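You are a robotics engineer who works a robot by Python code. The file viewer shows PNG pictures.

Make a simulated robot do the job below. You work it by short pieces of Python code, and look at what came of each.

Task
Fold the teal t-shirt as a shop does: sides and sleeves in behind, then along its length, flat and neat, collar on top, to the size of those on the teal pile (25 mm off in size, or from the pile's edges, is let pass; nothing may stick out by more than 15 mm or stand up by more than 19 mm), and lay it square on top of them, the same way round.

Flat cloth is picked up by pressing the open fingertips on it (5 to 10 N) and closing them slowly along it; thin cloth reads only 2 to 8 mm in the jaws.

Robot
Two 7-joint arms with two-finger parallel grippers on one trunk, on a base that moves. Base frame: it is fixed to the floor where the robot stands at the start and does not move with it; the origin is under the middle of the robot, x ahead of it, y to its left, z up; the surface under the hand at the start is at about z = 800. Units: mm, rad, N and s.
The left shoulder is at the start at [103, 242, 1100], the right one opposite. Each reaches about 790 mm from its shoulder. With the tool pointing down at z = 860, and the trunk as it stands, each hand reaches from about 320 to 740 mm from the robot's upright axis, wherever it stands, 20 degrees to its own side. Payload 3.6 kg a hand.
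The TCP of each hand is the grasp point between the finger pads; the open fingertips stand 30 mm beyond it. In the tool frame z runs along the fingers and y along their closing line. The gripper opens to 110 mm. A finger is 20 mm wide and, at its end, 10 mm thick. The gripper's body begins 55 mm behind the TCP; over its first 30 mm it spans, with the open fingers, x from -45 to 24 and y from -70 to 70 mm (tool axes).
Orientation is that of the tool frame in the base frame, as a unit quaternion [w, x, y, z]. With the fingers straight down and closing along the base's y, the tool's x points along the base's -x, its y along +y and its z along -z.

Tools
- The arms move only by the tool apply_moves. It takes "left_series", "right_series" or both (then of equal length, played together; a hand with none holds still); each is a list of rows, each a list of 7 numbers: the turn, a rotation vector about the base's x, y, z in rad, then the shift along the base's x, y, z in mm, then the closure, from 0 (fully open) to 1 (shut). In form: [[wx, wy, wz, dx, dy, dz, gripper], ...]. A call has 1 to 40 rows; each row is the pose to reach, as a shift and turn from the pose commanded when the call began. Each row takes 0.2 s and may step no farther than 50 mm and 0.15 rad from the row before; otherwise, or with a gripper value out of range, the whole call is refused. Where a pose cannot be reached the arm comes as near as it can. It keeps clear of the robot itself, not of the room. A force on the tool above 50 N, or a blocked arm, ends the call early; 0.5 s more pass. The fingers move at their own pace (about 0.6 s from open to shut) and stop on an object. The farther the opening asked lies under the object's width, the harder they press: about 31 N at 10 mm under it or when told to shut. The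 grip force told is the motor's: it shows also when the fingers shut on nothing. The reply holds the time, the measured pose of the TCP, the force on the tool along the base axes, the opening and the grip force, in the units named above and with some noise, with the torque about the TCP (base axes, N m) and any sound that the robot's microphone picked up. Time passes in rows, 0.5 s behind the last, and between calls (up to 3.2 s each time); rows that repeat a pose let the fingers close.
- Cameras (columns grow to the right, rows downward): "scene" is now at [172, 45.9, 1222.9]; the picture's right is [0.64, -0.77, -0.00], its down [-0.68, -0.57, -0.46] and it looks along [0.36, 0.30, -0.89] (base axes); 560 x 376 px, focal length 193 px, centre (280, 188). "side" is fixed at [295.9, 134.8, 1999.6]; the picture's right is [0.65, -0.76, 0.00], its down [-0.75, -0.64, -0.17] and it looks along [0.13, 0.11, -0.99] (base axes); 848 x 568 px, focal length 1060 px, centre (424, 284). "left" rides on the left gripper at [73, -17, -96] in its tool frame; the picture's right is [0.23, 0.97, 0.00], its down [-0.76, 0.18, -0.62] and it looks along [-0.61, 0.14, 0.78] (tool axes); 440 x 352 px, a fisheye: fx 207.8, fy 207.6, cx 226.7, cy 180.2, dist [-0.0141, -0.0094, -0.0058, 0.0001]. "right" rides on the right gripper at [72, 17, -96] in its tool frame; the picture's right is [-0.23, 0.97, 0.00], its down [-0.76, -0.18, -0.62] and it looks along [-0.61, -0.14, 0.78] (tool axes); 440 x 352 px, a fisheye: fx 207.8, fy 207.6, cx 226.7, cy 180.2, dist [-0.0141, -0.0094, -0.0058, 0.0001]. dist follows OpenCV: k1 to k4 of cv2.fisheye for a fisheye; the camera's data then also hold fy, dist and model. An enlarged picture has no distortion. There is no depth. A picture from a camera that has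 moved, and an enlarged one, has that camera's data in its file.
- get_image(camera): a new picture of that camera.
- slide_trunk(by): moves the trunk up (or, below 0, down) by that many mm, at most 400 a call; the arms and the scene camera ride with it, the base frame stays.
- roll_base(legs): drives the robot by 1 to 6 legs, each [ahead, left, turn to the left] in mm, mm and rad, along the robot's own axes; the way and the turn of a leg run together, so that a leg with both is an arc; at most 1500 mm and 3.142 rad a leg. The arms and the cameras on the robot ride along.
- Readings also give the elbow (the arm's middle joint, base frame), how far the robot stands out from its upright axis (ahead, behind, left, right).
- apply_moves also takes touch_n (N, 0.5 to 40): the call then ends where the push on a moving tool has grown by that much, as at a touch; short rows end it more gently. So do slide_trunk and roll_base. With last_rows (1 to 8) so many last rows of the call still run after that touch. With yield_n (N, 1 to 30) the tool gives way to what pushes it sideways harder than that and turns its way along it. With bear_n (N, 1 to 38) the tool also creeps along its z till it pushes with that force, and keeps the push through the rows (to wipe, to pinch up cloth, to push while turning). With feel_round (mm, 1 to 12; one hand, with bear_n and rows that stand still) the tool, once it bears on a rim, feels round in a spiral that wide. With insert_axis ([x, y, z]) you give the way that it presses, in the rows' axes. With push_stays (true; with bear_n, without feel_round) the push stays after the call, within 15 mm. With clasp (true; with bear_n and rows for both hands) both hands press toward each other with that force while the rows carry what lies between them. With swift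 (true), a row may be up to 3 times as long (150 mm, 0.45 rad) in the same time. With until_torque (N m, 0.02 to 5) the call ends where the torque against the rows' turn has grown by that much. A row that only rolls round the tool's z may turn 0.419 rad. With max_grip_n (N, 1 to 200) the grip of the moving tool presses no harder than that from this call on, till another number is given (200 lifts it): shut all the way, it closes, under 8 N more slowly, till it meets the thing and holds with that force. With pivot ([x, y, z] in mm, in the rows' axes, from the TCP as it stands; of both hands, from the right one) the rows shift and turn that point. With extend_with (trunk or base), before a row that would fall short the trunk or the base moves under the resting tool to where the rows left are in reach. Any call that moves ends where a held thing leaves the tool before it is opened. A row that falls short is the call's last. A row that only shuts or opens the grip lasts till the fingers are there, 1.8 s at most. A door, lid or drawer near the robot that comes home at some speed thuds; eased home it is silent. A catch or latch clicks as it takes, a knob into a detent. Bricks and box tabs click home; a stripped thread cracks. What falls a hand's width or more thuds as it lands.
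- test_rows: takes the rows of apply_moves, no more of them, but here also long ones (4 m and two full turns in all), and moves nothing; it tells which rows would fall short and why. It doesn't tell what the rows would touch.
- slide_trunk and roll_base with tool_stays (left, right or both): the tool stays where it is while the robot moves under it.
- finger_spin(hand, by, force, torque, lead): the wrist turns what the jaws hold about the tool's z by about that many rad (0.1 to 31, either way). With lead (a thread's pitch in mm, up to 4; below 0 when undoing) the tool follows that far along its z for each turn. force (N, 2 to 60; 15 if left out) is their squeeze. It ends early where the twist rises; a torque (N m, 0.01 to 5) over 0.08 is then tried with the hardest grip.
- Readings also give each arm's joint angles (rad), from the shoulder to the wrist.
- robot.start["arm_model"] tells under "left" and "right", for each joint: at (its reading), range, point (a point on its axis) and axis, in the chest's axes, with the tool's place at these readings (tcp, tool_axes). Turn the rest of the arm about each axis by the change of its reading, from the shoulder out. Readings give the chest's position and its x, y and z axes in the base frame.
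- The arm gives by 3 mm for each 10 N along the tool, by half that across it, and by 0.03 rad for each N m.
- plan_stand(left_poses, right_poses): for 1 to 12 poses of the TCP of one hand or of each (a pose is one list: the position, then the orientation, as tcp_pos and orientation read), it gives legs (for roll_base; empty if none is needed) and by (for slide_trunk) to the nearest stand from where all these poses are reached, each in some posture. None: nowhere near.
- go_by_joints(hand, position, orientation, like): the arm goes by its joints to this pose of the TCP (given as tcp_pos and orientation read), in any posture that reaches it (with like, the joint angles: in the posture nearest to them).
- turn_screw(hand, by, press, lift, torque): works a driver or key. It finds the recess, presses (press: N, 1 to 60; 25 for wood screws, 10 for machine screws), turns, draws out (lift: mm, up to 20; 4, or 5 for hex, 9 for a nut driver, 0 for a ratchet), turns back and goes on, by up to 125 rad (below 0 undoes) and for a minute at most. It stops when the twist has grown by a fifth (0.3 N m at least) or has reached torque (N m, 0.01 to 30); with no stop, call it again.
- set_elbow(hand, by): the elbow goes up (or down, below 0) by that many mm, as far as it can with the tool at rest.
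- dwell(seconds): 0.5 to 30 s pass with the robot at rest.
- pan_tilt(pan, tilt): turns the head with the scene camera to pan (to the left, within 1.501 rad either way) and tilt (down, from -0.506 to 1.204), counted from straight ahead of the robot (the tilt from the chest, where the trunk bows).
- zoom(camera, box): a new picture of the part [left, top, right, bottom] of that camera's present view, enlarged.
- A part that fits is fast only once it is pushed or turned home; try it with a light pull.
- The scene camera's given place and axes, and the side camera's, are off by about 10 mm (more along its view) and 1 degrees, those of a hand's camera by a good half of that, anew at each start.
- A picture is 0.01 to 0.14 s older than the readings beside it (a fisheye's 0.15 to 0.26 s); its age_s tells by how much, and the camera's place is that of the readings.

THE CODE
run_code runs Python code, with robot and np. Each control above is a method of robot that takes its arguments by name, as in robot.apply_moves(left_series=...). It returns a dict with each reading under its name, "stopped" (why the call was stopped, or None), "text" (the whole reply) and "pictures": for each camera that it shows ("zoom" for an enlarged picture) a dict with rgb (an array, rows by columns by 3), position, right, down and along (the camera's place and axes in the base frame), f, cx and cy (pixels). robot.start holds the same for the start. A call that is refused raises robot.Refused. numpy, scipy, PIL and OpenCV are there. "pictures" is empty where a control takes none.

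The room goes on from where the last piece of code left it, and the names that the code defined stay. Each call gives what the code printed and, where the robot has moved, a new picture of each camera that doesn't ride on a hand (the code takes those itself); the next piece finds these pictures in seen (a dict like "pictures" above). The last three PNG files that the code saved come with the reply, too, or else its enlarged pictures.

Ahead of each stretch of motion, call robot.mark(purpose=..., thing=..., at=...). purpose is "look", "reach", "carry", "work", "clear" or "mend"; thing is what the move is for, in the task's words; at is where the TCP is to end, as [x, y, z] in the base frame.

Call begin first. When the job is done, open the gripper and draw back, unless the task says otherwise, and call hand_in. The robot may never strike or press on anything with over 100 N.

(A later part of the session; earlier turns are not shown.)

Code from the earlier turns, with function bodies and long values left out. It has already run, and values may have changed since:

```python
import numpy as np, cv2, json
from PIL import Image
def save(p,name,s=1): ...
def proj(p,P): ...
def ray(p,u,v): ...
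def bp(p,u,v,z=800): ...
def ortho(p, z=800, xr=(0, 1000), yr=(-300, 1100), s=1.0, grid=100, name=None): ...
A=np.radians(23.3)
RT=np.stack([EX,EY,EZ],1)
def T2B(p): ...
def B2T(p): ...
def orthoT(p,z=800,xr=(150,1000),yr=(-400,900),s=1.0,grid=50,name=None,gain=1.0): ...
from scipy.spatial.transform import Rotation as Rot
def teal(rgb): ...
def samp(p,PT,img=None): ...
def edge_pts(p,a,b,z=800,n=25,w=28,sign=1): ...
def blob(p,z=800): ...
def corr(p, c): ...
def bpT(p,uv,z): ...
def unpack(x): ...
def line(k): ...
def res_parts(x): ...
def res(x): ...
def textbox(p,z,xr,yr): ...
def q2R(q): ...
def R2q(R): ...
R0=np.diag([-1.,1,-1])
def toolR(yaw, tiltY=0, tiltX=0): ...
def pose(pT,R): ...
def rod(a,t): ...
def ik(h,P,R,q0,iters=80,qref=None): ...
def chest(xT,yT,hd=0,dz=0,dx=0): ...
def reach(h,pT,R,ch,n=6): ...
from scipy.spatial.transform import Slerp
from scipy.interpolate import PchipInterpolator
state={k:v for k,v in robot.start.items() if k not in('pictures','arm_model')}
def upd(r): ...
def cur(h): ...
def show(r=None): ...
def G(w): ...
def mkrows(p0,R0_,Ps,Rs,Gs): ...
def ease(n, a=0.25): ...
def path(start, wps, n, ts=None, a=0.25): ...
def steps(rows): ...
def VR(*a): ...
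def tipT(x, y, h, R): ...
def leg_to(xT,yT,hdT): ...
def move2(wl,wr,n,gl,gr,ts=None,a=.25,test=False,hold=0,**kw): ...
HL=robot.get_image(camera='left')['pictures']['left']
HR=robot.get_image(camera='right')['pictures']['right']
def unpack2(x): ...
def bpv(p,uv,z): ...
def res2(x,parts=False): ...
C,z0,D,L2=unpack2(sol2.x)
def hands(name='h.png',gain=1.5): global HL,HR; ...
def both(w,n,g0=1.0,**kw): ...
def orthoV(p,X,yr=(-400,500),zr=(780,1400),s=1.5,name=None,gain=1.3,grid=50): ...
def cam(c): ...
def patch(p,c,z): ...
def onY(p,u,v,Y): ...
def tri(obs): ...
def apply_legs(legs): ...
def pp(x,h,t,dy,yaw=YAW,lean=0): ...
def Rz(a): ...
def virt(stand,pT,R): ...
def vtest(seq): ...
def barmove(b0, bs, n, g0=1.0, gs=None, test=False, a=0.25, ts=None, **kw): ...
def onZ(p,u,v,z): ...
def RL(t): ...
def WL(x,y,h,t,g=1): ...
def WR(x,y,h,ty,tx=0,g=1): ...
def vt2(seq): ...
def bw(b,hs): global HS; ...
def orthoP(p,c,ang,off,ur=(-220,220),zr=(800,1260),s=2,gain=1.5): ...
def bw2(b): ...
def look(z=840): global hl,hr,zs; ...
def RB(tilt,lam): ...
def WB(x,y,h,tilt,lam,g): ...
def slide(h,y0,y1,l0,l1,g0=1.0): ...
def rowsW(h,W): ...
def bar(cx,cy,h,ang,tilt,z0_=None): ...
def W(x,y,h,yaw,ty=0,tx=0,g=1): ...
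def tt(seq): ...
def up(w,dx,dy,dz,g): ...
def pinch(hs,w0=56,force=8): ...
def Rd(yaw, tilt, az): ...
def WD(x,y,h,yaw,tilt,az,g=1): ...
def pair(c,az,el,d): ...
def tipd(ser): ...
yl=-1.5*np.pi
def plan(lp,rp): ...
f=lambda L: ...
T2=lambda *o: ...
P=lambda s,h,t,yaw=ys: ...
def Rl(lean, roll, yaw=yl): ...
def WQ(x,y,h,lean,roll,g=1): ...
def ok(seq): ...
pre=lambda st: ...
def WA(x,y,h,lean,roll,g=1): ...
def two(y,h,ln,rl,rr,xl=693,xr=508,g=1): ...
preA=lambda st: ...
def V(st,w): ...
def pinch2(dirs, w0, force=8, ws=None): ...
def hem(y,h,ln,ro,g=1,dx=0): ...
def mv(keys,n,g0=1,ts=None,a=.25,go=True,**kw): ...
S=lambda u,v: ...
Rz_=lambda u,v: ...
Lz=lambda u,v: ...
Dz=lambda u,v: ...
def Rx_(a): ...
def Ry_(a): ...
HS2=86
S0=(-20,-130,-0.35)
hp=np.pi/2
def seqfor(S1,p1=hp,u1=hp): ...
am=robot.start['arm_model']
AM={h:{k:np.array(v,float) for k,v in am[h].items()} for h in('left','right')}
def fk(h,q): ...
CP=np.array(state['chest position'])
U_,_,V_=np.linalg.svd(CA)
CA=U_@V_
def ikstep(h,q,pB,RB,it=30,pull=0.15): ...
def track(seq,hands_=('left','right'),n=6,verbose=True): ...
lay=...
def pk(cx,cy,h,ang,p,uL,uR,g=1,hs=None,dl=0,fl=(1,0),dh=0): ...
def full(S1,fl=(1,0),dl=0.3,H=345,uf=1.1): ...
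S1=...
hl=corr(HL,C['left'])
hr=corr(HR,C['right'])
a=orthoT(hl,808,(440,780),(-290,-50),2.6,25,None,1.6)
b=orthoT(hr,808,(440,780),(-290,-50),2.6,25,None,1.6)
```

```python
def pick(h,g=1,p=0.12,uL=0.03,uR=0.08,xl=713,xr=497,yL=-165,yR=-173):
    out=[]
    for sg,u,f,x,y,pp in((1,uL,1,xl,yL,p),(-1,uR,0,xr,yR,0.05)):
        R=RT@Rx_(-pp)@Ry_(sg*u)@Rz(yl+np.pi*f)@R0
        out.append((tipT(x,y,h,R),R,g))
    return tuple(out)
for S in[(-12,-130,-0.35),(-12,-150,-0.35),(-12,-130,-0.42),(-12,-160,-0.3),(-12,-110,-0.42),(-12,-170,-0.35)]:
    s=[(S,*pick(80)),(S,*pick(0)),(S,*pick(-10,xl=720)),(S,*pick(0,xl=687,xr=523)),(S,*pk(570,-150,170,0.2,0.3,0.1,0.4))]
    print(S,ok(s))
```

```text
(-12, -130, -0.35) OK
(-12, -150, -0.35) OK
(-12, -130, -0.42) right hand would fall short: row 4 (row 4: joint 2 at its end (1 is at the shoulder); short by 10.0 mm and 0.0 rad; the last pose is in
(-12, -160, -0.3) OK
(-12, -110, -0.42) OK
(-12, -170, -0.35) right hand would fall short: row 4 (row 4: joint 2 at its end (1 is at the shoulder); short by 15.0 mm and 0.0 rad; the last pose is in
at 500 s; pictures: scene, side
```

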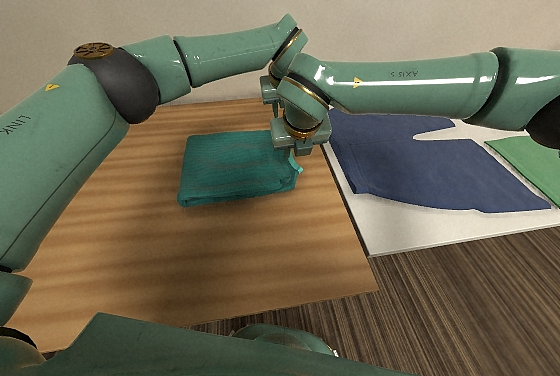

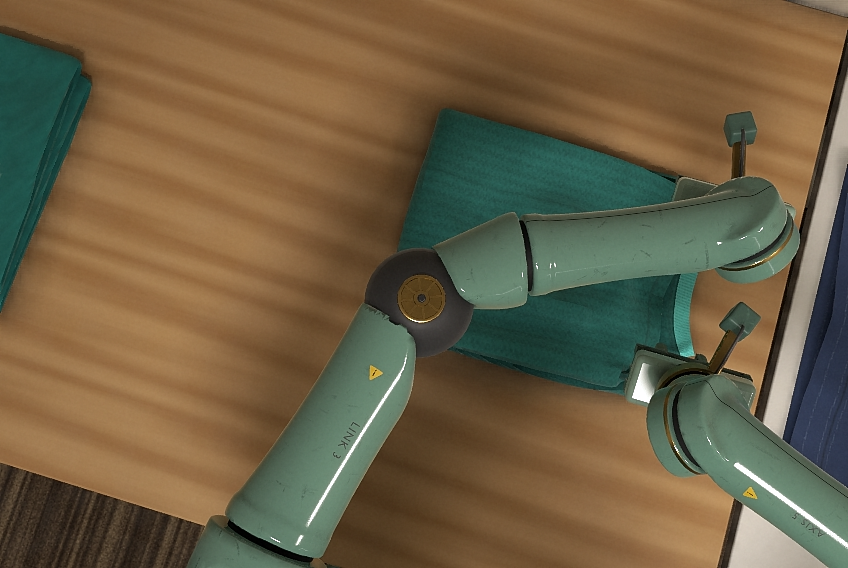

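```python
robot.mark(purpose='reach',thing='teal t-shirt, both shoulder edges',at=[float(v) for v in T2B([713,-165,831])])
r=robot.roll_base(legs=[leg_to(-12,-135,-0.34)]); show(r)
a,b=pick(42,G(58))
ser=move2([a],[b],15,G(30),G(30),test=True); print(tipd(ser))
```

```text
stopped: None
left T [ 676.6 -288.   927.6] z-axis [ 0.39 -0.05 -0.92] y-axis [-0.03 -1.    0.05] F(T) [ 0.1 -0.  -0.2] w 30.4 gf 0.1 q [1.85, 0.17, -1.66, 1.01, -2.31, 1.58, 0.74]
right T [ 502.6 -292.   929.7] z-axis [ 0.39 -0.06 -0.92] y-axis [-0.03 -1.    0.05] F(T) [-0.4 -0.7  0. ] w 30.4 gf 0.1 q [1.92, 0.2, -1.7, 1.7, -2.35, 1.62, 0.76]
base [40.7, -129.6, 0.071] chest [125.2, -124.1, 1107.0] t 501.2
left max step (np.float64(11.6), np.float64(0.135))
right max step (np.float64(10.9), np.float64(0.127))
every row is in reach
[175, 177, 180, 183, 187, 190, 193, 197, 200, 204, 207, 210, 213, 215, 216]
at 501 s; pictures: scene, side
```

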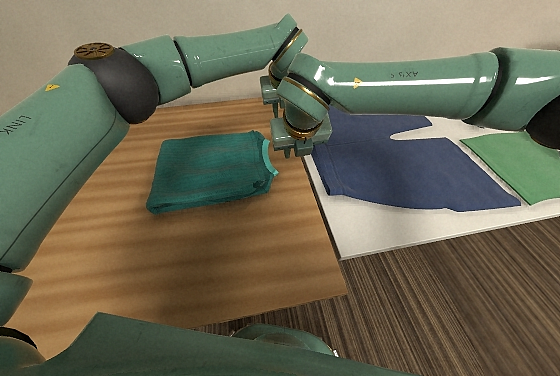

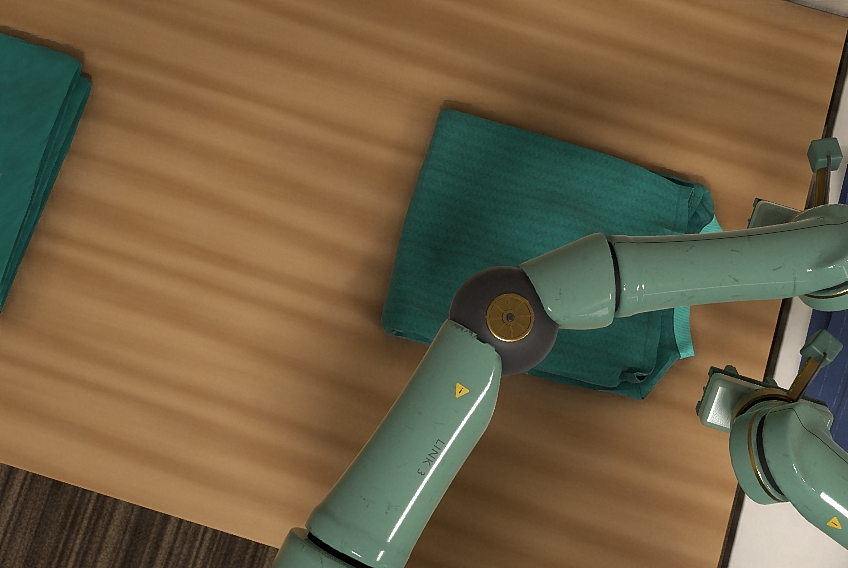

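```python
a,b=pick(50,G(58))
r=move2([a],[b],15,G(30),G(30))
hands()
hl=corr(HL,C['left']); hr=corr(HR,C['right'])
a_=orthoT(hl,806,(600,780),(-270,-70),4,25,None,1.6); b_=orthoT(hr,806,(430,610),(-270,-70),4,25,None,1.6)
Image.fromarray(np.hstack([a_,b_])).save('o.png')
```

```text
left max step (np.float64(11.4), np.float64(0.135))
right max step (np.float64(10.6), np.float64(0.127))
stopped: None
left T [ 713.4 -160.6  880.7] z-axis [-0.03 -0.12 -0.99] y-axis [ 1.    0.   -0.03] F(T) [0.1 0.4 0.2] w 57.3 gf 0.2 q [1.71, 0.28, -1.45, 0.6, -2.16, 1.82, 1.65]
right T [ 495.  -170.8  881.2] z-axis [ 0.08 -0.05 -1.  ] y-axis [-1.   -0.   -0.08] F(T) [-0.2 -0.4 -0.1] w 57.3 gf 0.1 q [1.68, -0.23, -1.52, 1.18, -2.45, 1.96, 2.0]
base [40.7, -129.6, 0.071] chest [124.9, -123.2, 1106.7] t 504.8
at 505 s; pictures: scene, side, h.png, o.png
```

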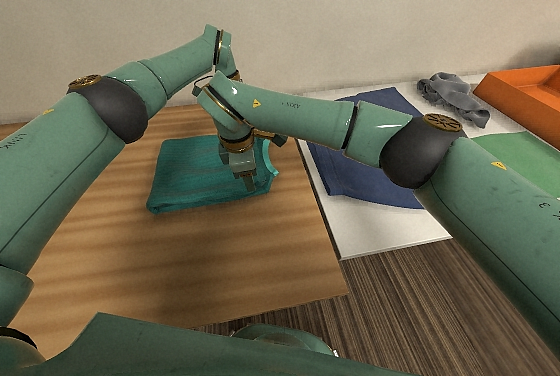

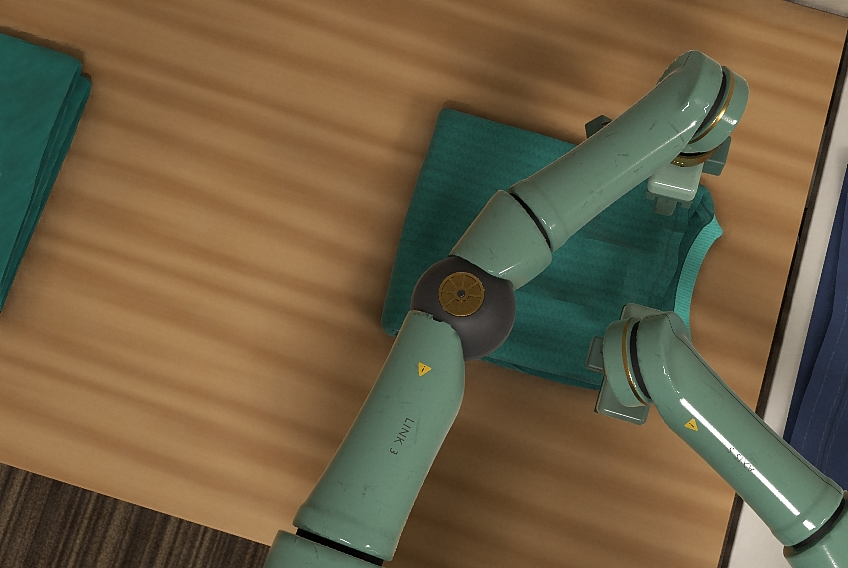

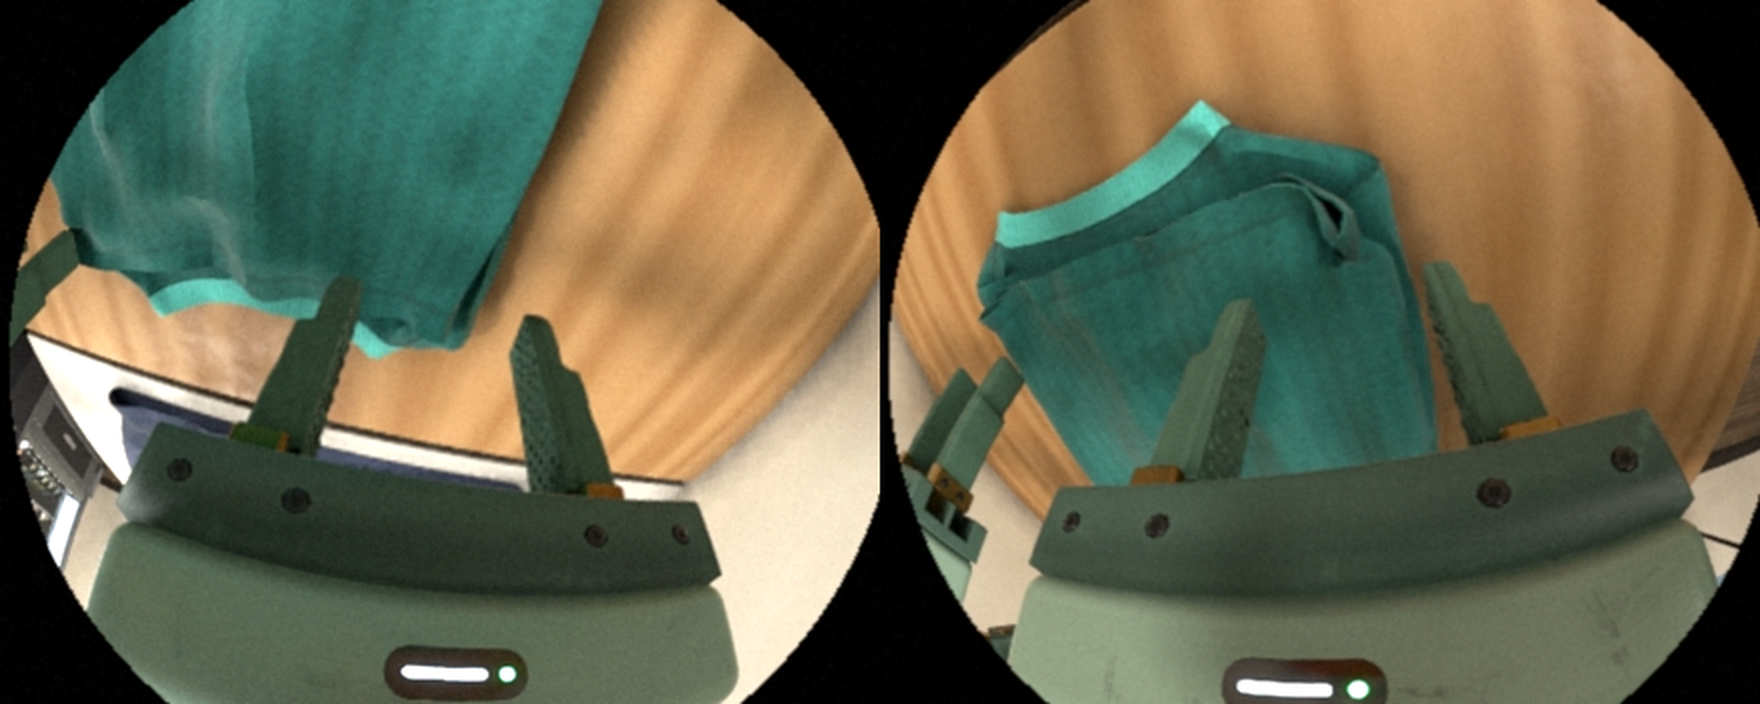

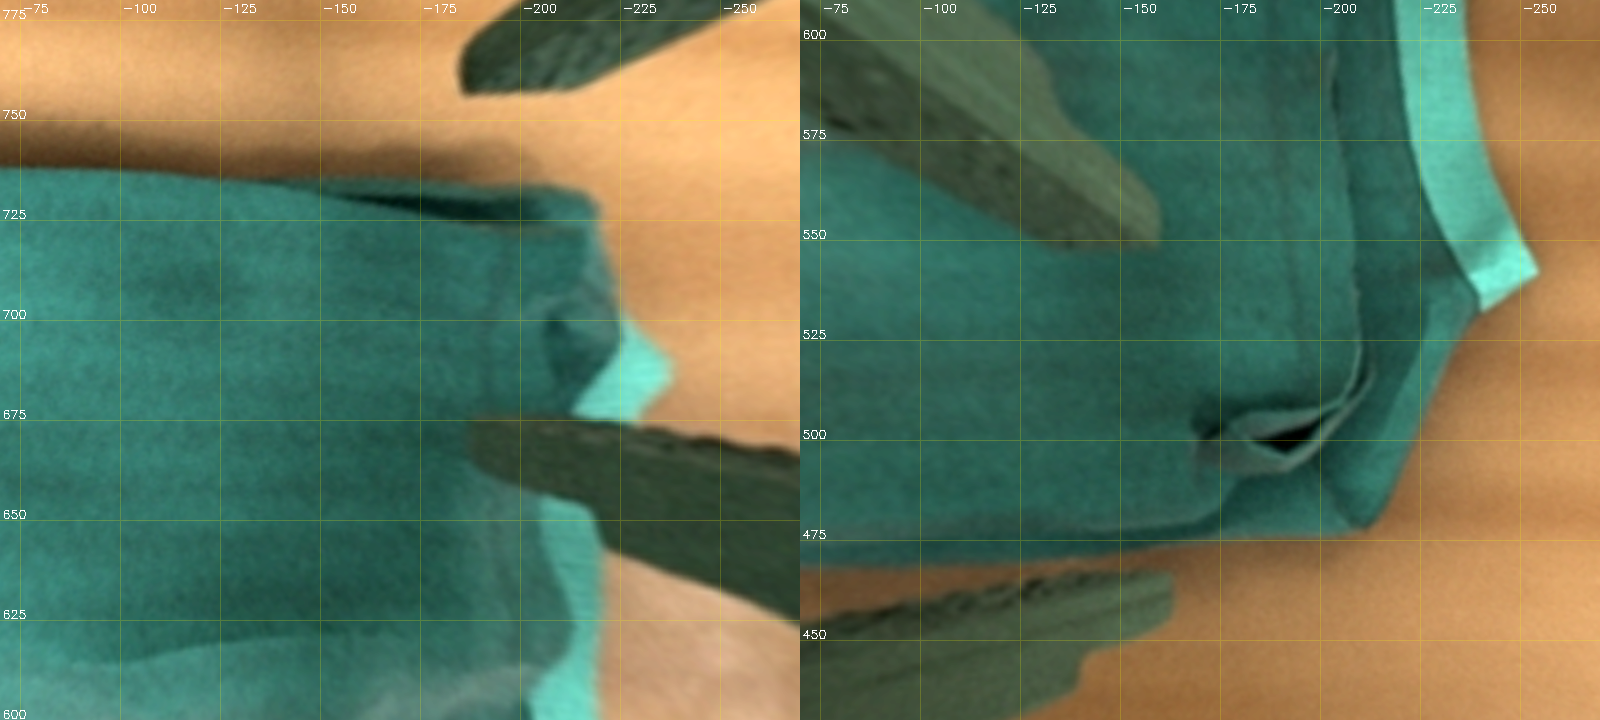

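```python
a=pick(2,G(58),xl=711,xr=498,yL=-162,yR=-167)[0]; b=pick(5,G(58),xl=711,xr=498,yL=-162,yR=-167)[1]
r=move2([a],[b],5,G(58),G(58))
r=pinch2({'left':(-1,0,0),'right':(1,0,0)},58,8)
hands()
```

```text
left max step (np.float64(11.7), np.float64(0.002))
right max step (np.float64(11.1), np.float64(0.0))
stopped: None
left T [ 711.5 -159.1  834.2] z-axis [-0.03 -0.12 -0.99] y-axis [ 1.   -0.01 -0.03] F(T) [ 0.3 -0.8  4.1] w 57.3 gf 0.0 q [1.63, 0.26, -1.43, 0.57, -2.15, 1.72, 1.66]
right T [ 495.  -165.2  836.9] z-axis [ 0.08 -0.05 -1.  ] y-axis [-1.   -0.   -0.08] F(T) [-0.2 -0.9  2.1] w 57.3 gf 0.3 q [1.61, -0.26, -1.58, 1.13, -2.44, 1.85, 2.04]
base [40.7, -129.6, 0.071] chest [124.4, -123.6, 1107.0] t 506.2
stopped: None
left T [ 686.7 -159.2  834.1] z-axis [-0.02 -0.12 -0.99] y-axis [ 1.   -0.01 -0.02] F(T) [2.4 0.7 8.3] w 8.6 gf 22.8 q [1.6, 0.39, -1.42, 0.87, -2.18, 1.72, 1.83]
right T [ 519.8 -165.   836.2] z-axis [ 0.08 -0.05 -1.  ] y-axis [-1.   -0.01 -0.08] F(T) [-2.4 -1.   6.4] w 7.4 gf 25.4 q [1.61, -0.32, -1.57, 0.94, -2.41, 1.82, 1.94]
base [40.7, -129.6, 0.071] chest [123.7, -123.9, 1107.0] t 509.5
at 510 s; pictures: scene, side, h.png
```

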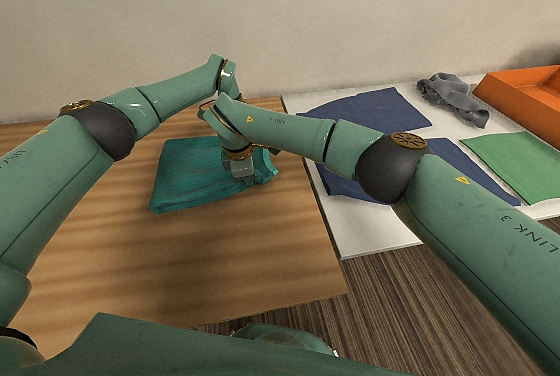

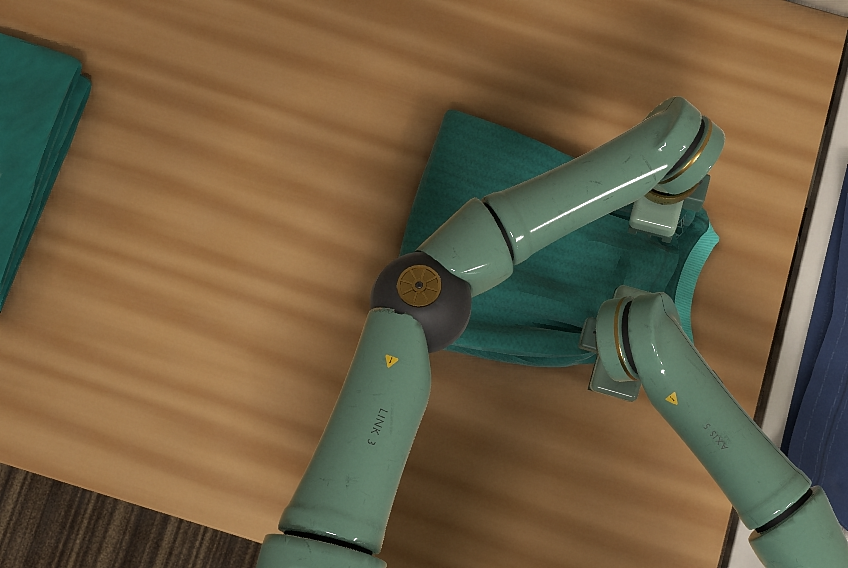

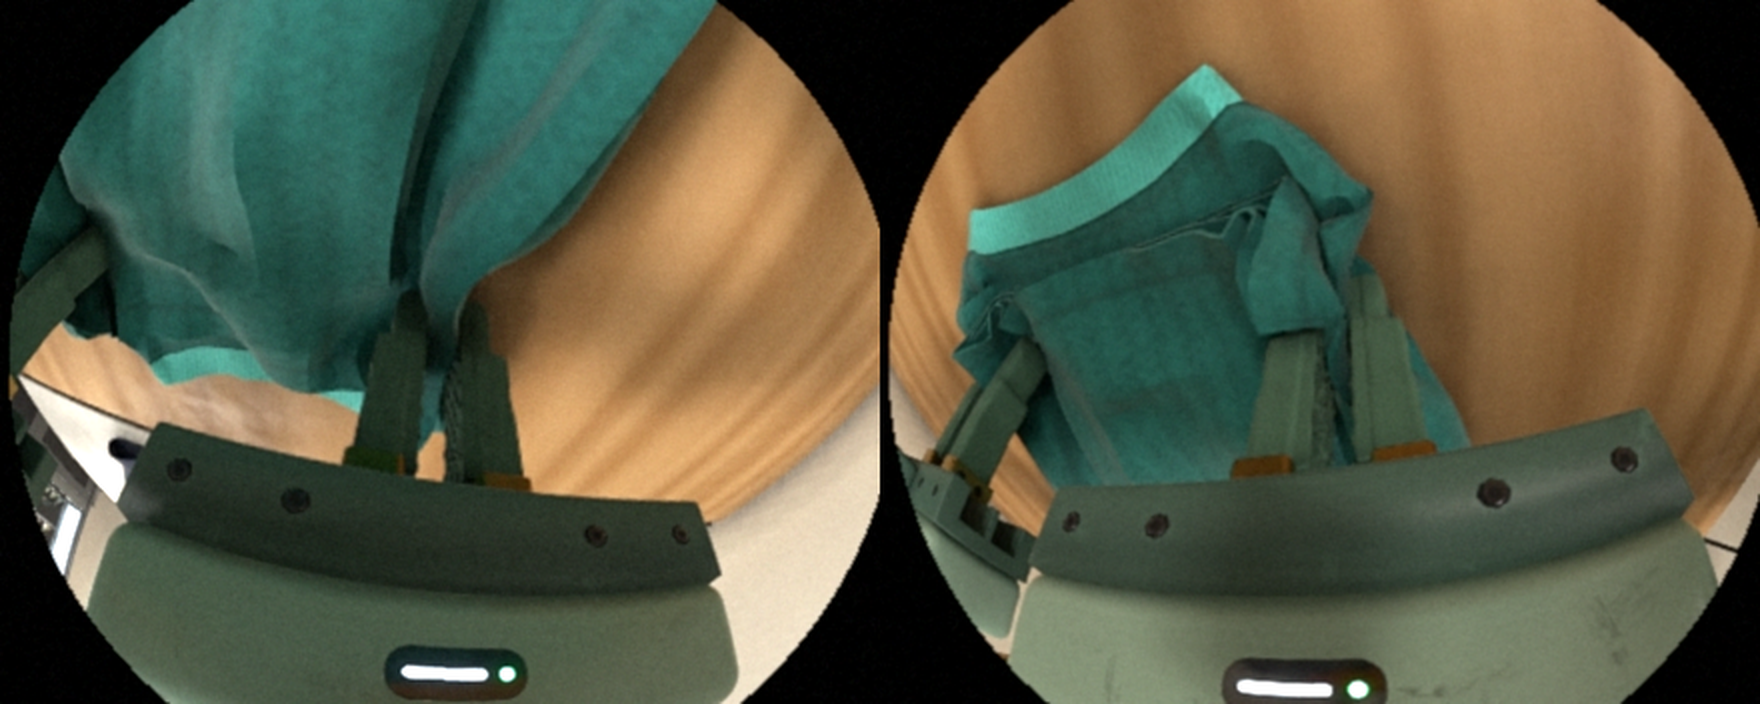

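```python
HS2=82
robot.mark(purpose='carry',thing='folded teal t-shirt',at=[float(v) for v in T2B([383,735,860])])
k1=pk(602,-160,50,0.02,0.12,0.05,0.12); k2=pk(585,-135,150,0.15,0.25,0.15,0.35)
ser=move2([k1[0],k2[0]],[k1[1],k2[1]],9,1,1,test=True); print(tipd(ser))
r=robot.apply_moves(**ser); show(r)
hands()
z=robot.zoom(camera='scene',box=[120,60,340,240])['pictures']['zoom']; save(np.clip(z['rgb']*1.5,0,255),'z.png',2)
```

```text
left max step (np.float64(21.5), np.float64(0.038))
right max step (np.float64(20.0), np.float64(0.061))
every row is in reach
[164, 164, 164, 164, 163, 163, 163, 164, 164]
stopped: None
left T [ 669.1 -114.7  975.4] z-axis [-0.12 -0.26 -0.96] y-axis [ 0.98  0.11 -0.15] F(T) [-0.  -0.1 -0.4] w 8.6 gf 23.4 q [1.81, 0.61, -1.37, 1.08, -2.06, 2.01, 1.86]
right T [ 494.2 -142.5  975.2] z-axis [ 0.37 -0.18 -0.91] y-axis [-0.92 -0.23 -0.33] F(T) [-0.4 -0.4 -0.8] w 7.4 gf 24.5 q [1.97, -0.31, -1.59, 1.31, -2.47, 1.98, 2.0]
base [40.7, -129.6, 0.071] chest [125.0, -123.1, 1106.9] t 512.0
at 512 s; pictures: scene, side, h.png, z.png
```

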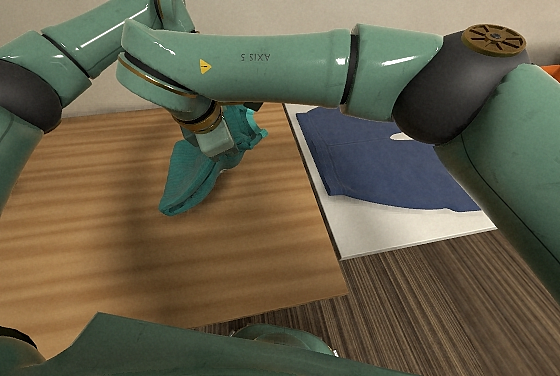

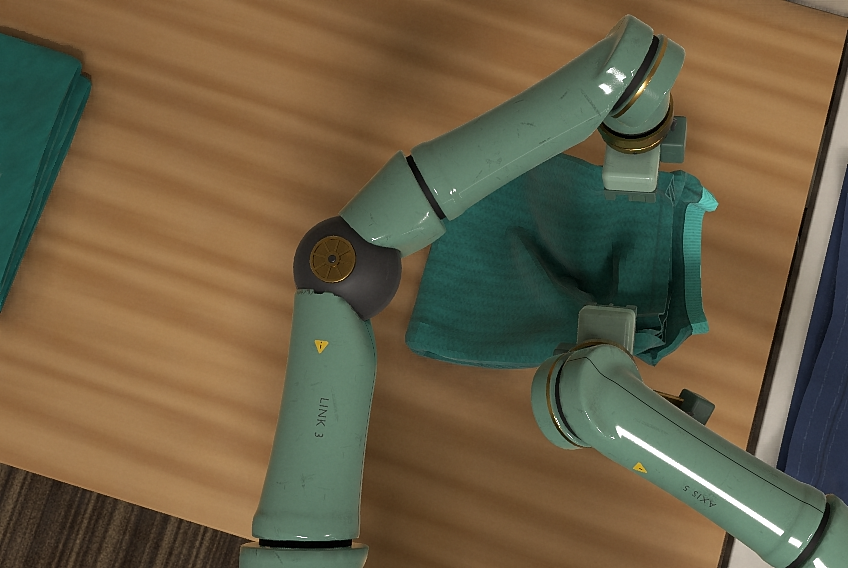

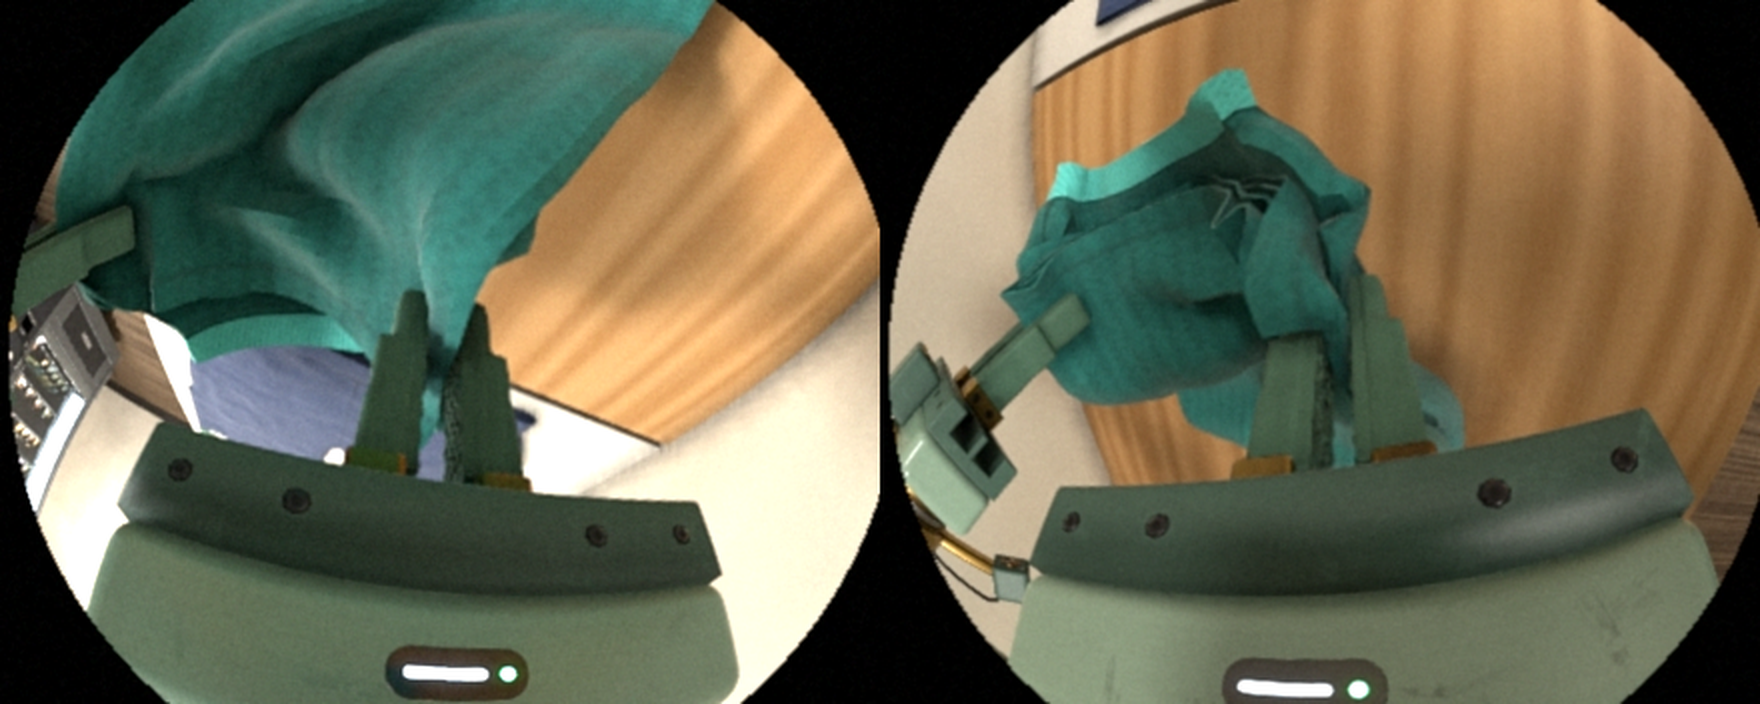

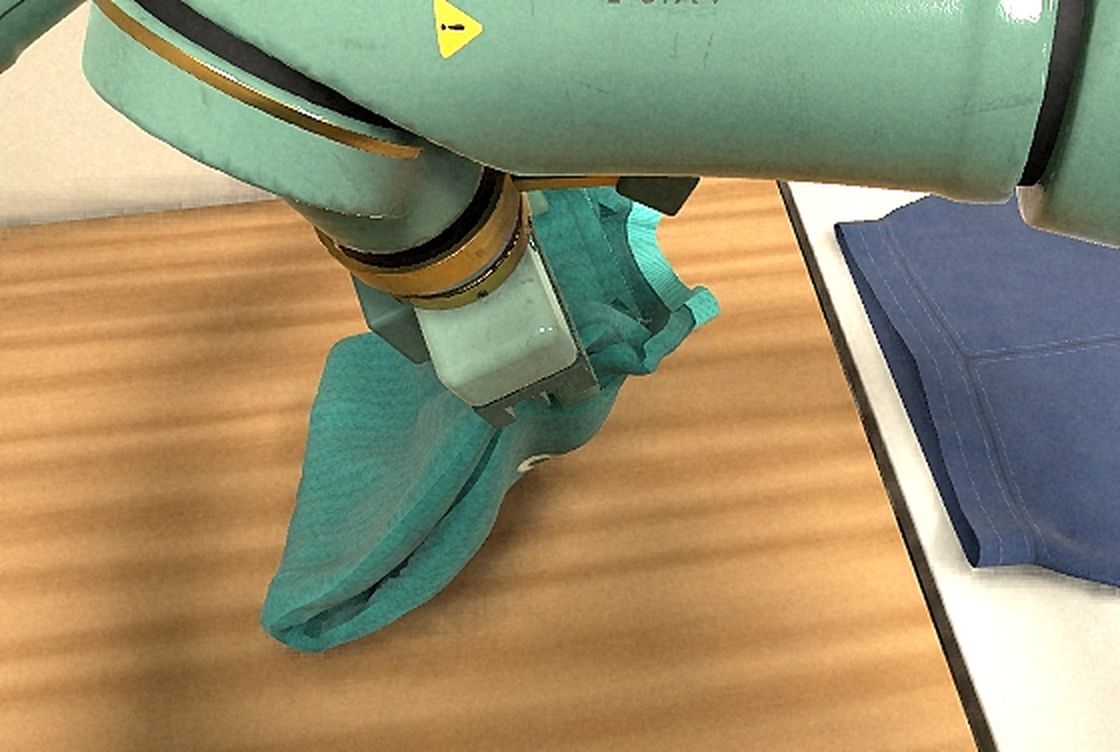

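```python
k3=pk(560,-100,290,0.28,0.55,0.3,0.6); k4=pk(540,-140,350,0.7,0.8,0.6,0.85,dl=0.05); k5=pk(540,-235,355,1.13,1.15,1.0,1.05,dl=0.15)
ser=move2([k3[0],k4[0],k5[0]],[k3[1],k4[1],k5[1]],24,1,1,test=True); print(tipd(ser))
S0=(-12,-135,-0.34); S1=(-20,535,0.1)
def lay(S1,dl=0.2,uf=1.15):
    return [(S1,*pk(660,653,330,hp,hp,uf,uf,dl=dl)),(S1,*pk(640,653,190,hp,1.8,1.4,1.4,dl=dl)),(S1,*pk(520,653,100,hp,2.3,1.8,1.8,dl=dl/2)),(S1,*pk(395,653,45,hp,2.95,2.15,2.15)),(S1,*pk(395,653,60,hp,2.95,2.15,2.15,hs=170))]
print(ok([(S0,*k3),(S0,*k4),(S0,*k5)]+lay(S1)))
```

```text
left max step (np.float64(19.8), np.float64(0.062))
right max step (np.float64(28.1), np.float64(0.096))
every row is in reach
[164, 166, 170, 175, 180, 184, 183, 178, 176, 175, 175, 176, 176, 177, 178, 180, 182, 182, 179, 175, 171, 167, 165, 164]
OK
at 512 s; pictures: scene, side
```

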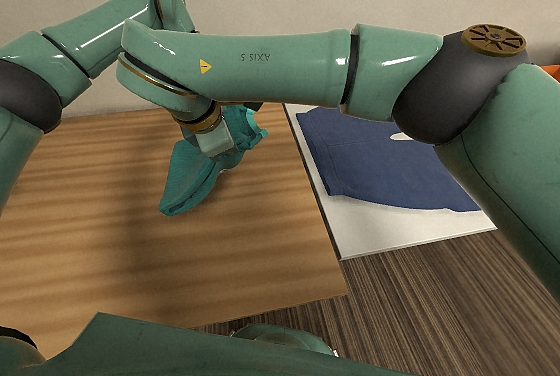

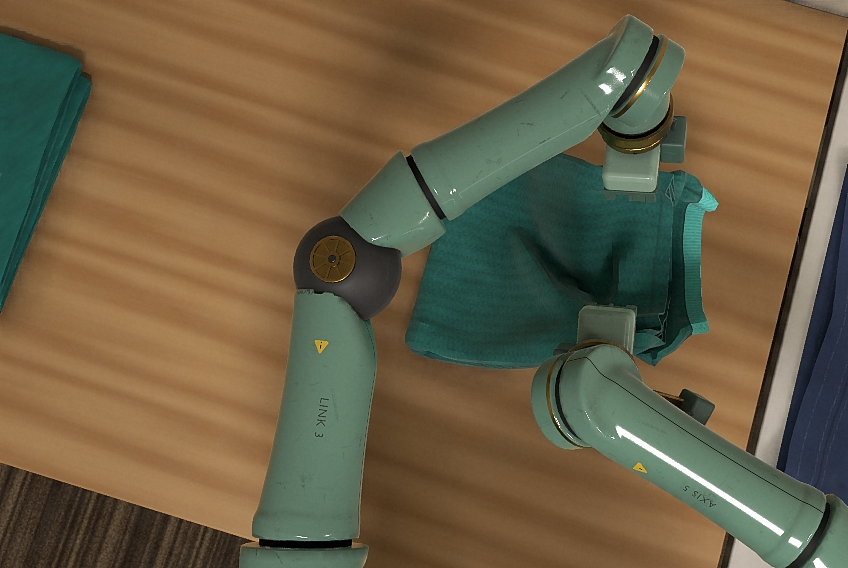

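```python
def pkv(b): return pk(*b[:7],dl=b[7],hs=b[8])
def pkmove(b0,bs,n,g0=1.0,gs=None,test=False,a=.25,ts=None,**kw):
    global BK
    B=np.array([b0]+list(bs),float); g=np.array([g0]+list(gs if gs is not None else [g0]*len(bs)))
    if ts is None:
        dB=np.diff(B,axis=0); d=np.sqrt((dB[:,:3]**2).sum(1)+(200*dB[:,3])**2+(150*dB[:,4])**2+(150*dB[:,6])**2+dB[:,8]**2)+1; ts=np.r_[0,np.cumsum(d)]/d.sum()
    s=np.clip(ease(n,a),0,1); Bs=PchipInterpolator(ts,B)(s) if len(B)>2 else B[0]+s[:,None]*(B[1]-B[0]); Gs=np.interp(s,ts,g); ser={}
    for i,h in enumerate(('left','right')):
        p0,R0h=cur(h); PR=[pkv(b)[i] for b in Bs]
        ser[h+'_series']=mkrows(p0,R0h,[T2B(w[0]) for w in PR],[w[1] for w in PR],Gs); print(h,'max step',steps(ser[h+'_series']))
    t=robot.test_rows(**ser)['text']; print(t, tipd(ser)[::3])
    if test or 'every row' not in t: return None
    r=robot.apply_moves(**ser,**kw); show(r); BK=list(B[-1]); return r
BK=[585,-135,150,0.15,0.25,0.15,0.35,0,82]
r=pkmove(BK,[[560,-100,290,0.28,0.55,0.3,0.6,0,82],[540,-140,350,0.7,0.8,0.6,0.85,0.05,82],[540,-235,355,1.13,1.15,1.0,1.05,0.15,82]],24)
hands()
```

```text
left max step (np.float64(20.8), np.float64(0.07))
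right max step (np.float64(20.8), np.float64(0.135))
every row is in reach [164, 164, 164, 164, 164, 164, 164, 164]
stopped: None
left T [ 573.4 -132.5 1166.3] z-axis [ 0.05 -0.94 -0.34] y-axis [ 0.95  0.15 -0.27] F(T) [ 0.1 -0.  -0.2] w 8.2 gf 23.5 q [1.43, 0.95, -0.61, 1.79, -1.54, 1.32, 2.65]
right T [ 483.4 -327.2 1165.4] z-axis [ 0.73  0.61 -0.32] y-axis [ 0.53 -0.79 -0.29] F(T) [-0.6  0.6 -0.2] w 7.4 gf 24.4 q [2.0, 0.76, -1.38, 2.04, -1.97, 0.72, 0.64]
base [40.7, -129.6, 0.071] chest [125.4, -123.3, 1106.3] t 517.7
at 518 s; pictures: scene, side, h.png
```

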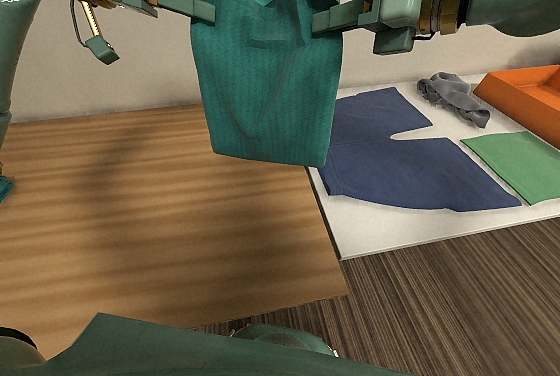

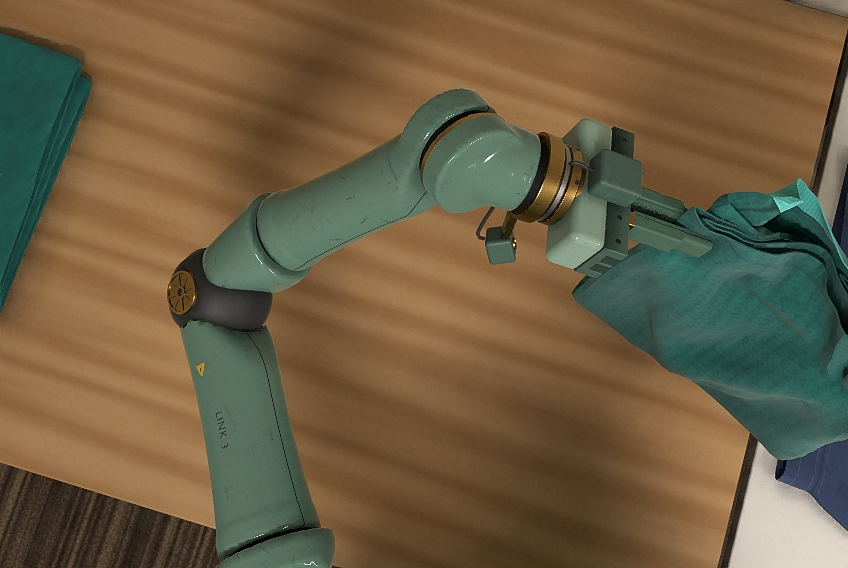

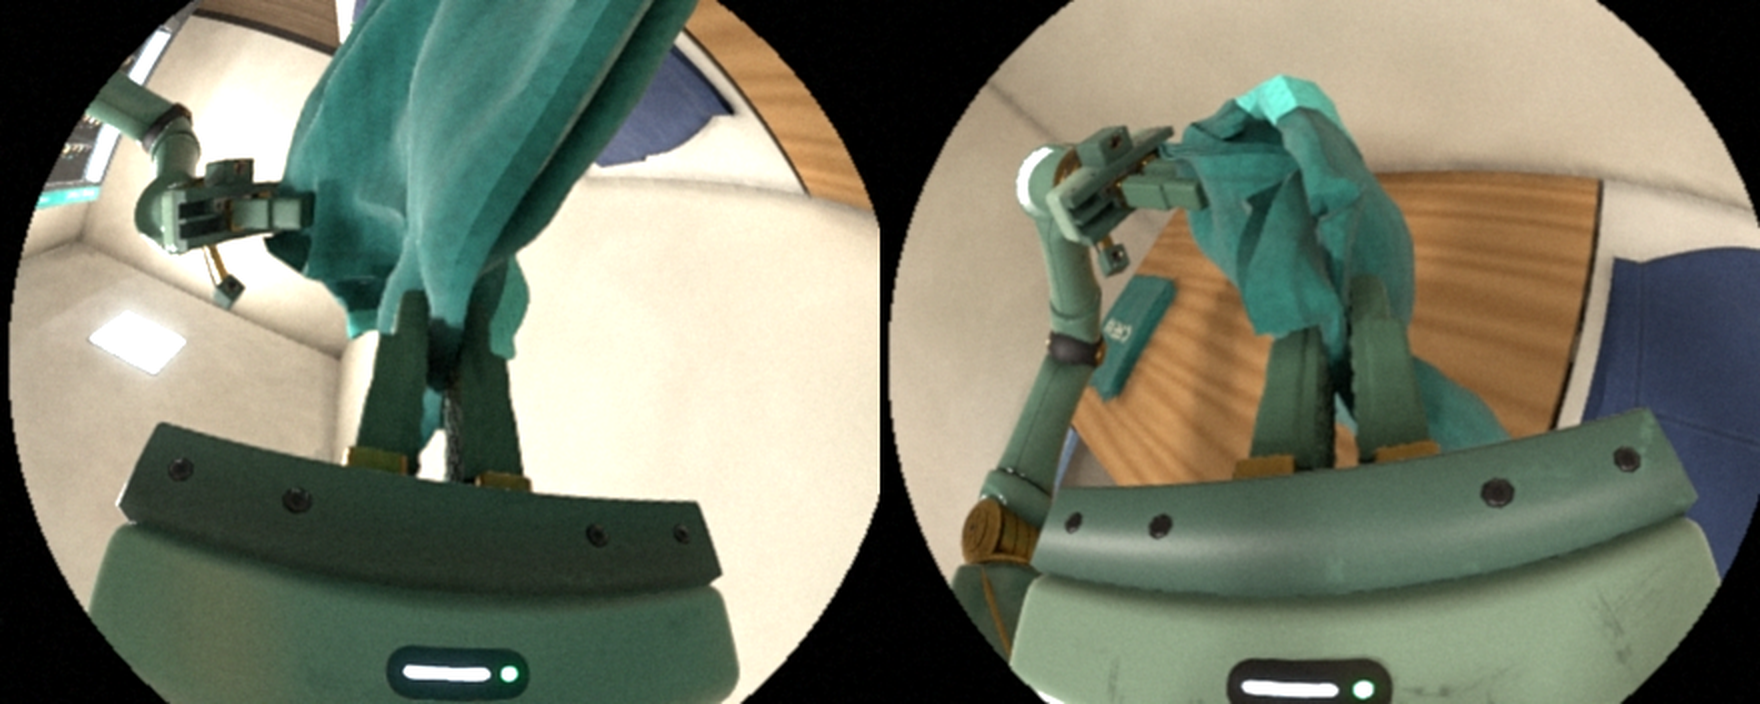

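```python
sc=corr(seen['scene'],C['scene']); sd=corr(seen['side'],C['side'])
print(tri([(sc,214,152),(sd,573,292)])); print(tri([(sc,323,166),(sd,793,459)]))
im=orthoP(sc,(540,-235),1.13,0,zr=(800,1260)); Image.fromarray(im).save('o.png')
```

```text
(array([551.4, -91. , 907. ]), np.float64(1.9))
(array([ 449.5, -345.3,  912.6]), np.float64(7.0))
at 518 s; pictures: o.png
```

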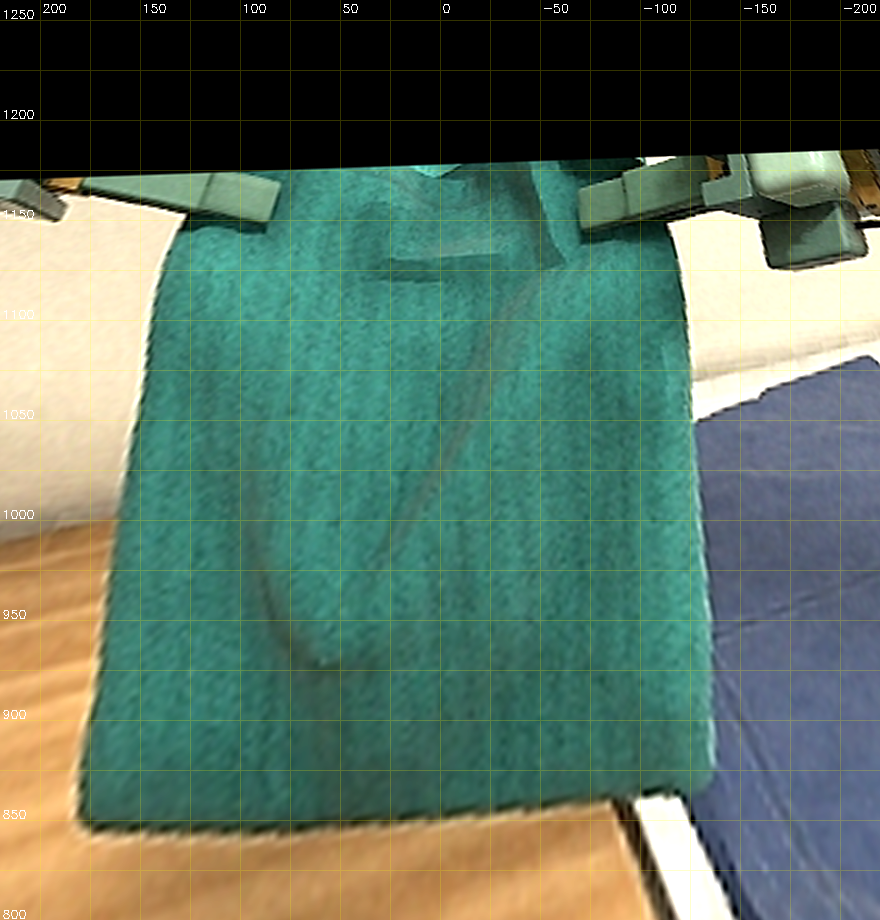

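```python
def legs_to(pts):
    x,y,hd=state['robot x, y, heading']; out=[]
    for xT,yT,hdT in pts:
        tgt=T2B([xT,yT,0])[:2]; th=A+hdT-hd
        d=np.array([[np.cos(hd),np.sin(hd)],[-np.sin(hd),np.cos(hd)]])@(tgt-[x,y])
        Vm=np.eye(2) if abs(th)<1e-4 else np.array([[np.sin(th),-(1-np.cos(th))],[1-np.cos(th),np.sin(th)]])/th
        a=np.linalg.solve(Vm,d); out.append([float(a[0]),float(a[1]),float(th)]); x,y=tgt; hd+=th
    return out
L=legs_to([(-34,200,-0.12),(-22,535,0.1)]); print(L)
r=robot.roll_base(legs=L); show(r)
x,y,hd=state['robot x, y, heading']; print(B2T([x,y,0]),hd-A)
```

```text
[[-95.47709148475958, 322.54989170576897, 0.2156617157146788], [8.666923562582259, 335.7799949010748, 0.21999999999999997]]
stopped: None
left T [ 509.3  777.7 1166.2] z-axis [ 0.44 -0.83 -0.34] y-axis [ 0.8   0.53 -0.27] F(T) [ 0.1 -0.  -0.3] w 8.2 gf 24.2 q [1.43, 0.95, -0.61, 1.79, -1.53, 1.32, 2.65]
right T [ 510.   563.1 1165.2] z-axis [ 0.41  0.86 -0.32] y-axis [ 0.82 -0.5  -0.29] F(T) [-0.7  0.3 -0.4] w 7.4 gf 24.1 q [2.0, 0.76, -1.38, 2.04, -1.96, 0.72, 0.64]
base [-227.2, 479.8, 0.502] chest [-156.0, 518.0, 1106.2] t 524.4
[-18.88828571 530.53851195   0.        ] 0.0953382842853212
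at 524 s; pictures: scene, side
```

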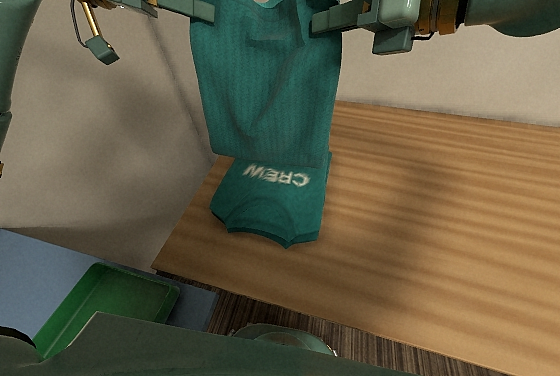

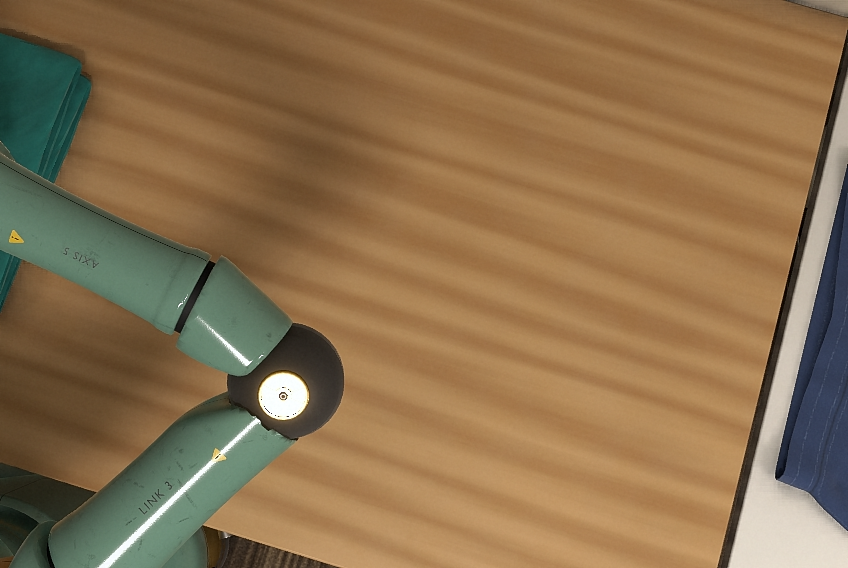

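```python
hands()
hl=corr(HL,C['left']); hr=corr(HR,C['right'])
zs=corr(robot.zoom(camera='scene',box=[170,110,380,285])['pictures']['zoom'],C['scene']); save(np.clip(zs['rgb']*1.6,0,255),'z.png',2)
sd=cam('side')
ims=[orthoT(p_,822,(280,720),(470,850),1.5,25,None,1.6) for p_ in(zs,sd,hl)]
Image.fromarray(np.hstack(ims)).save('o.png')
```

```text
at 525 s; pictures: h.png, z.png, o.png
```

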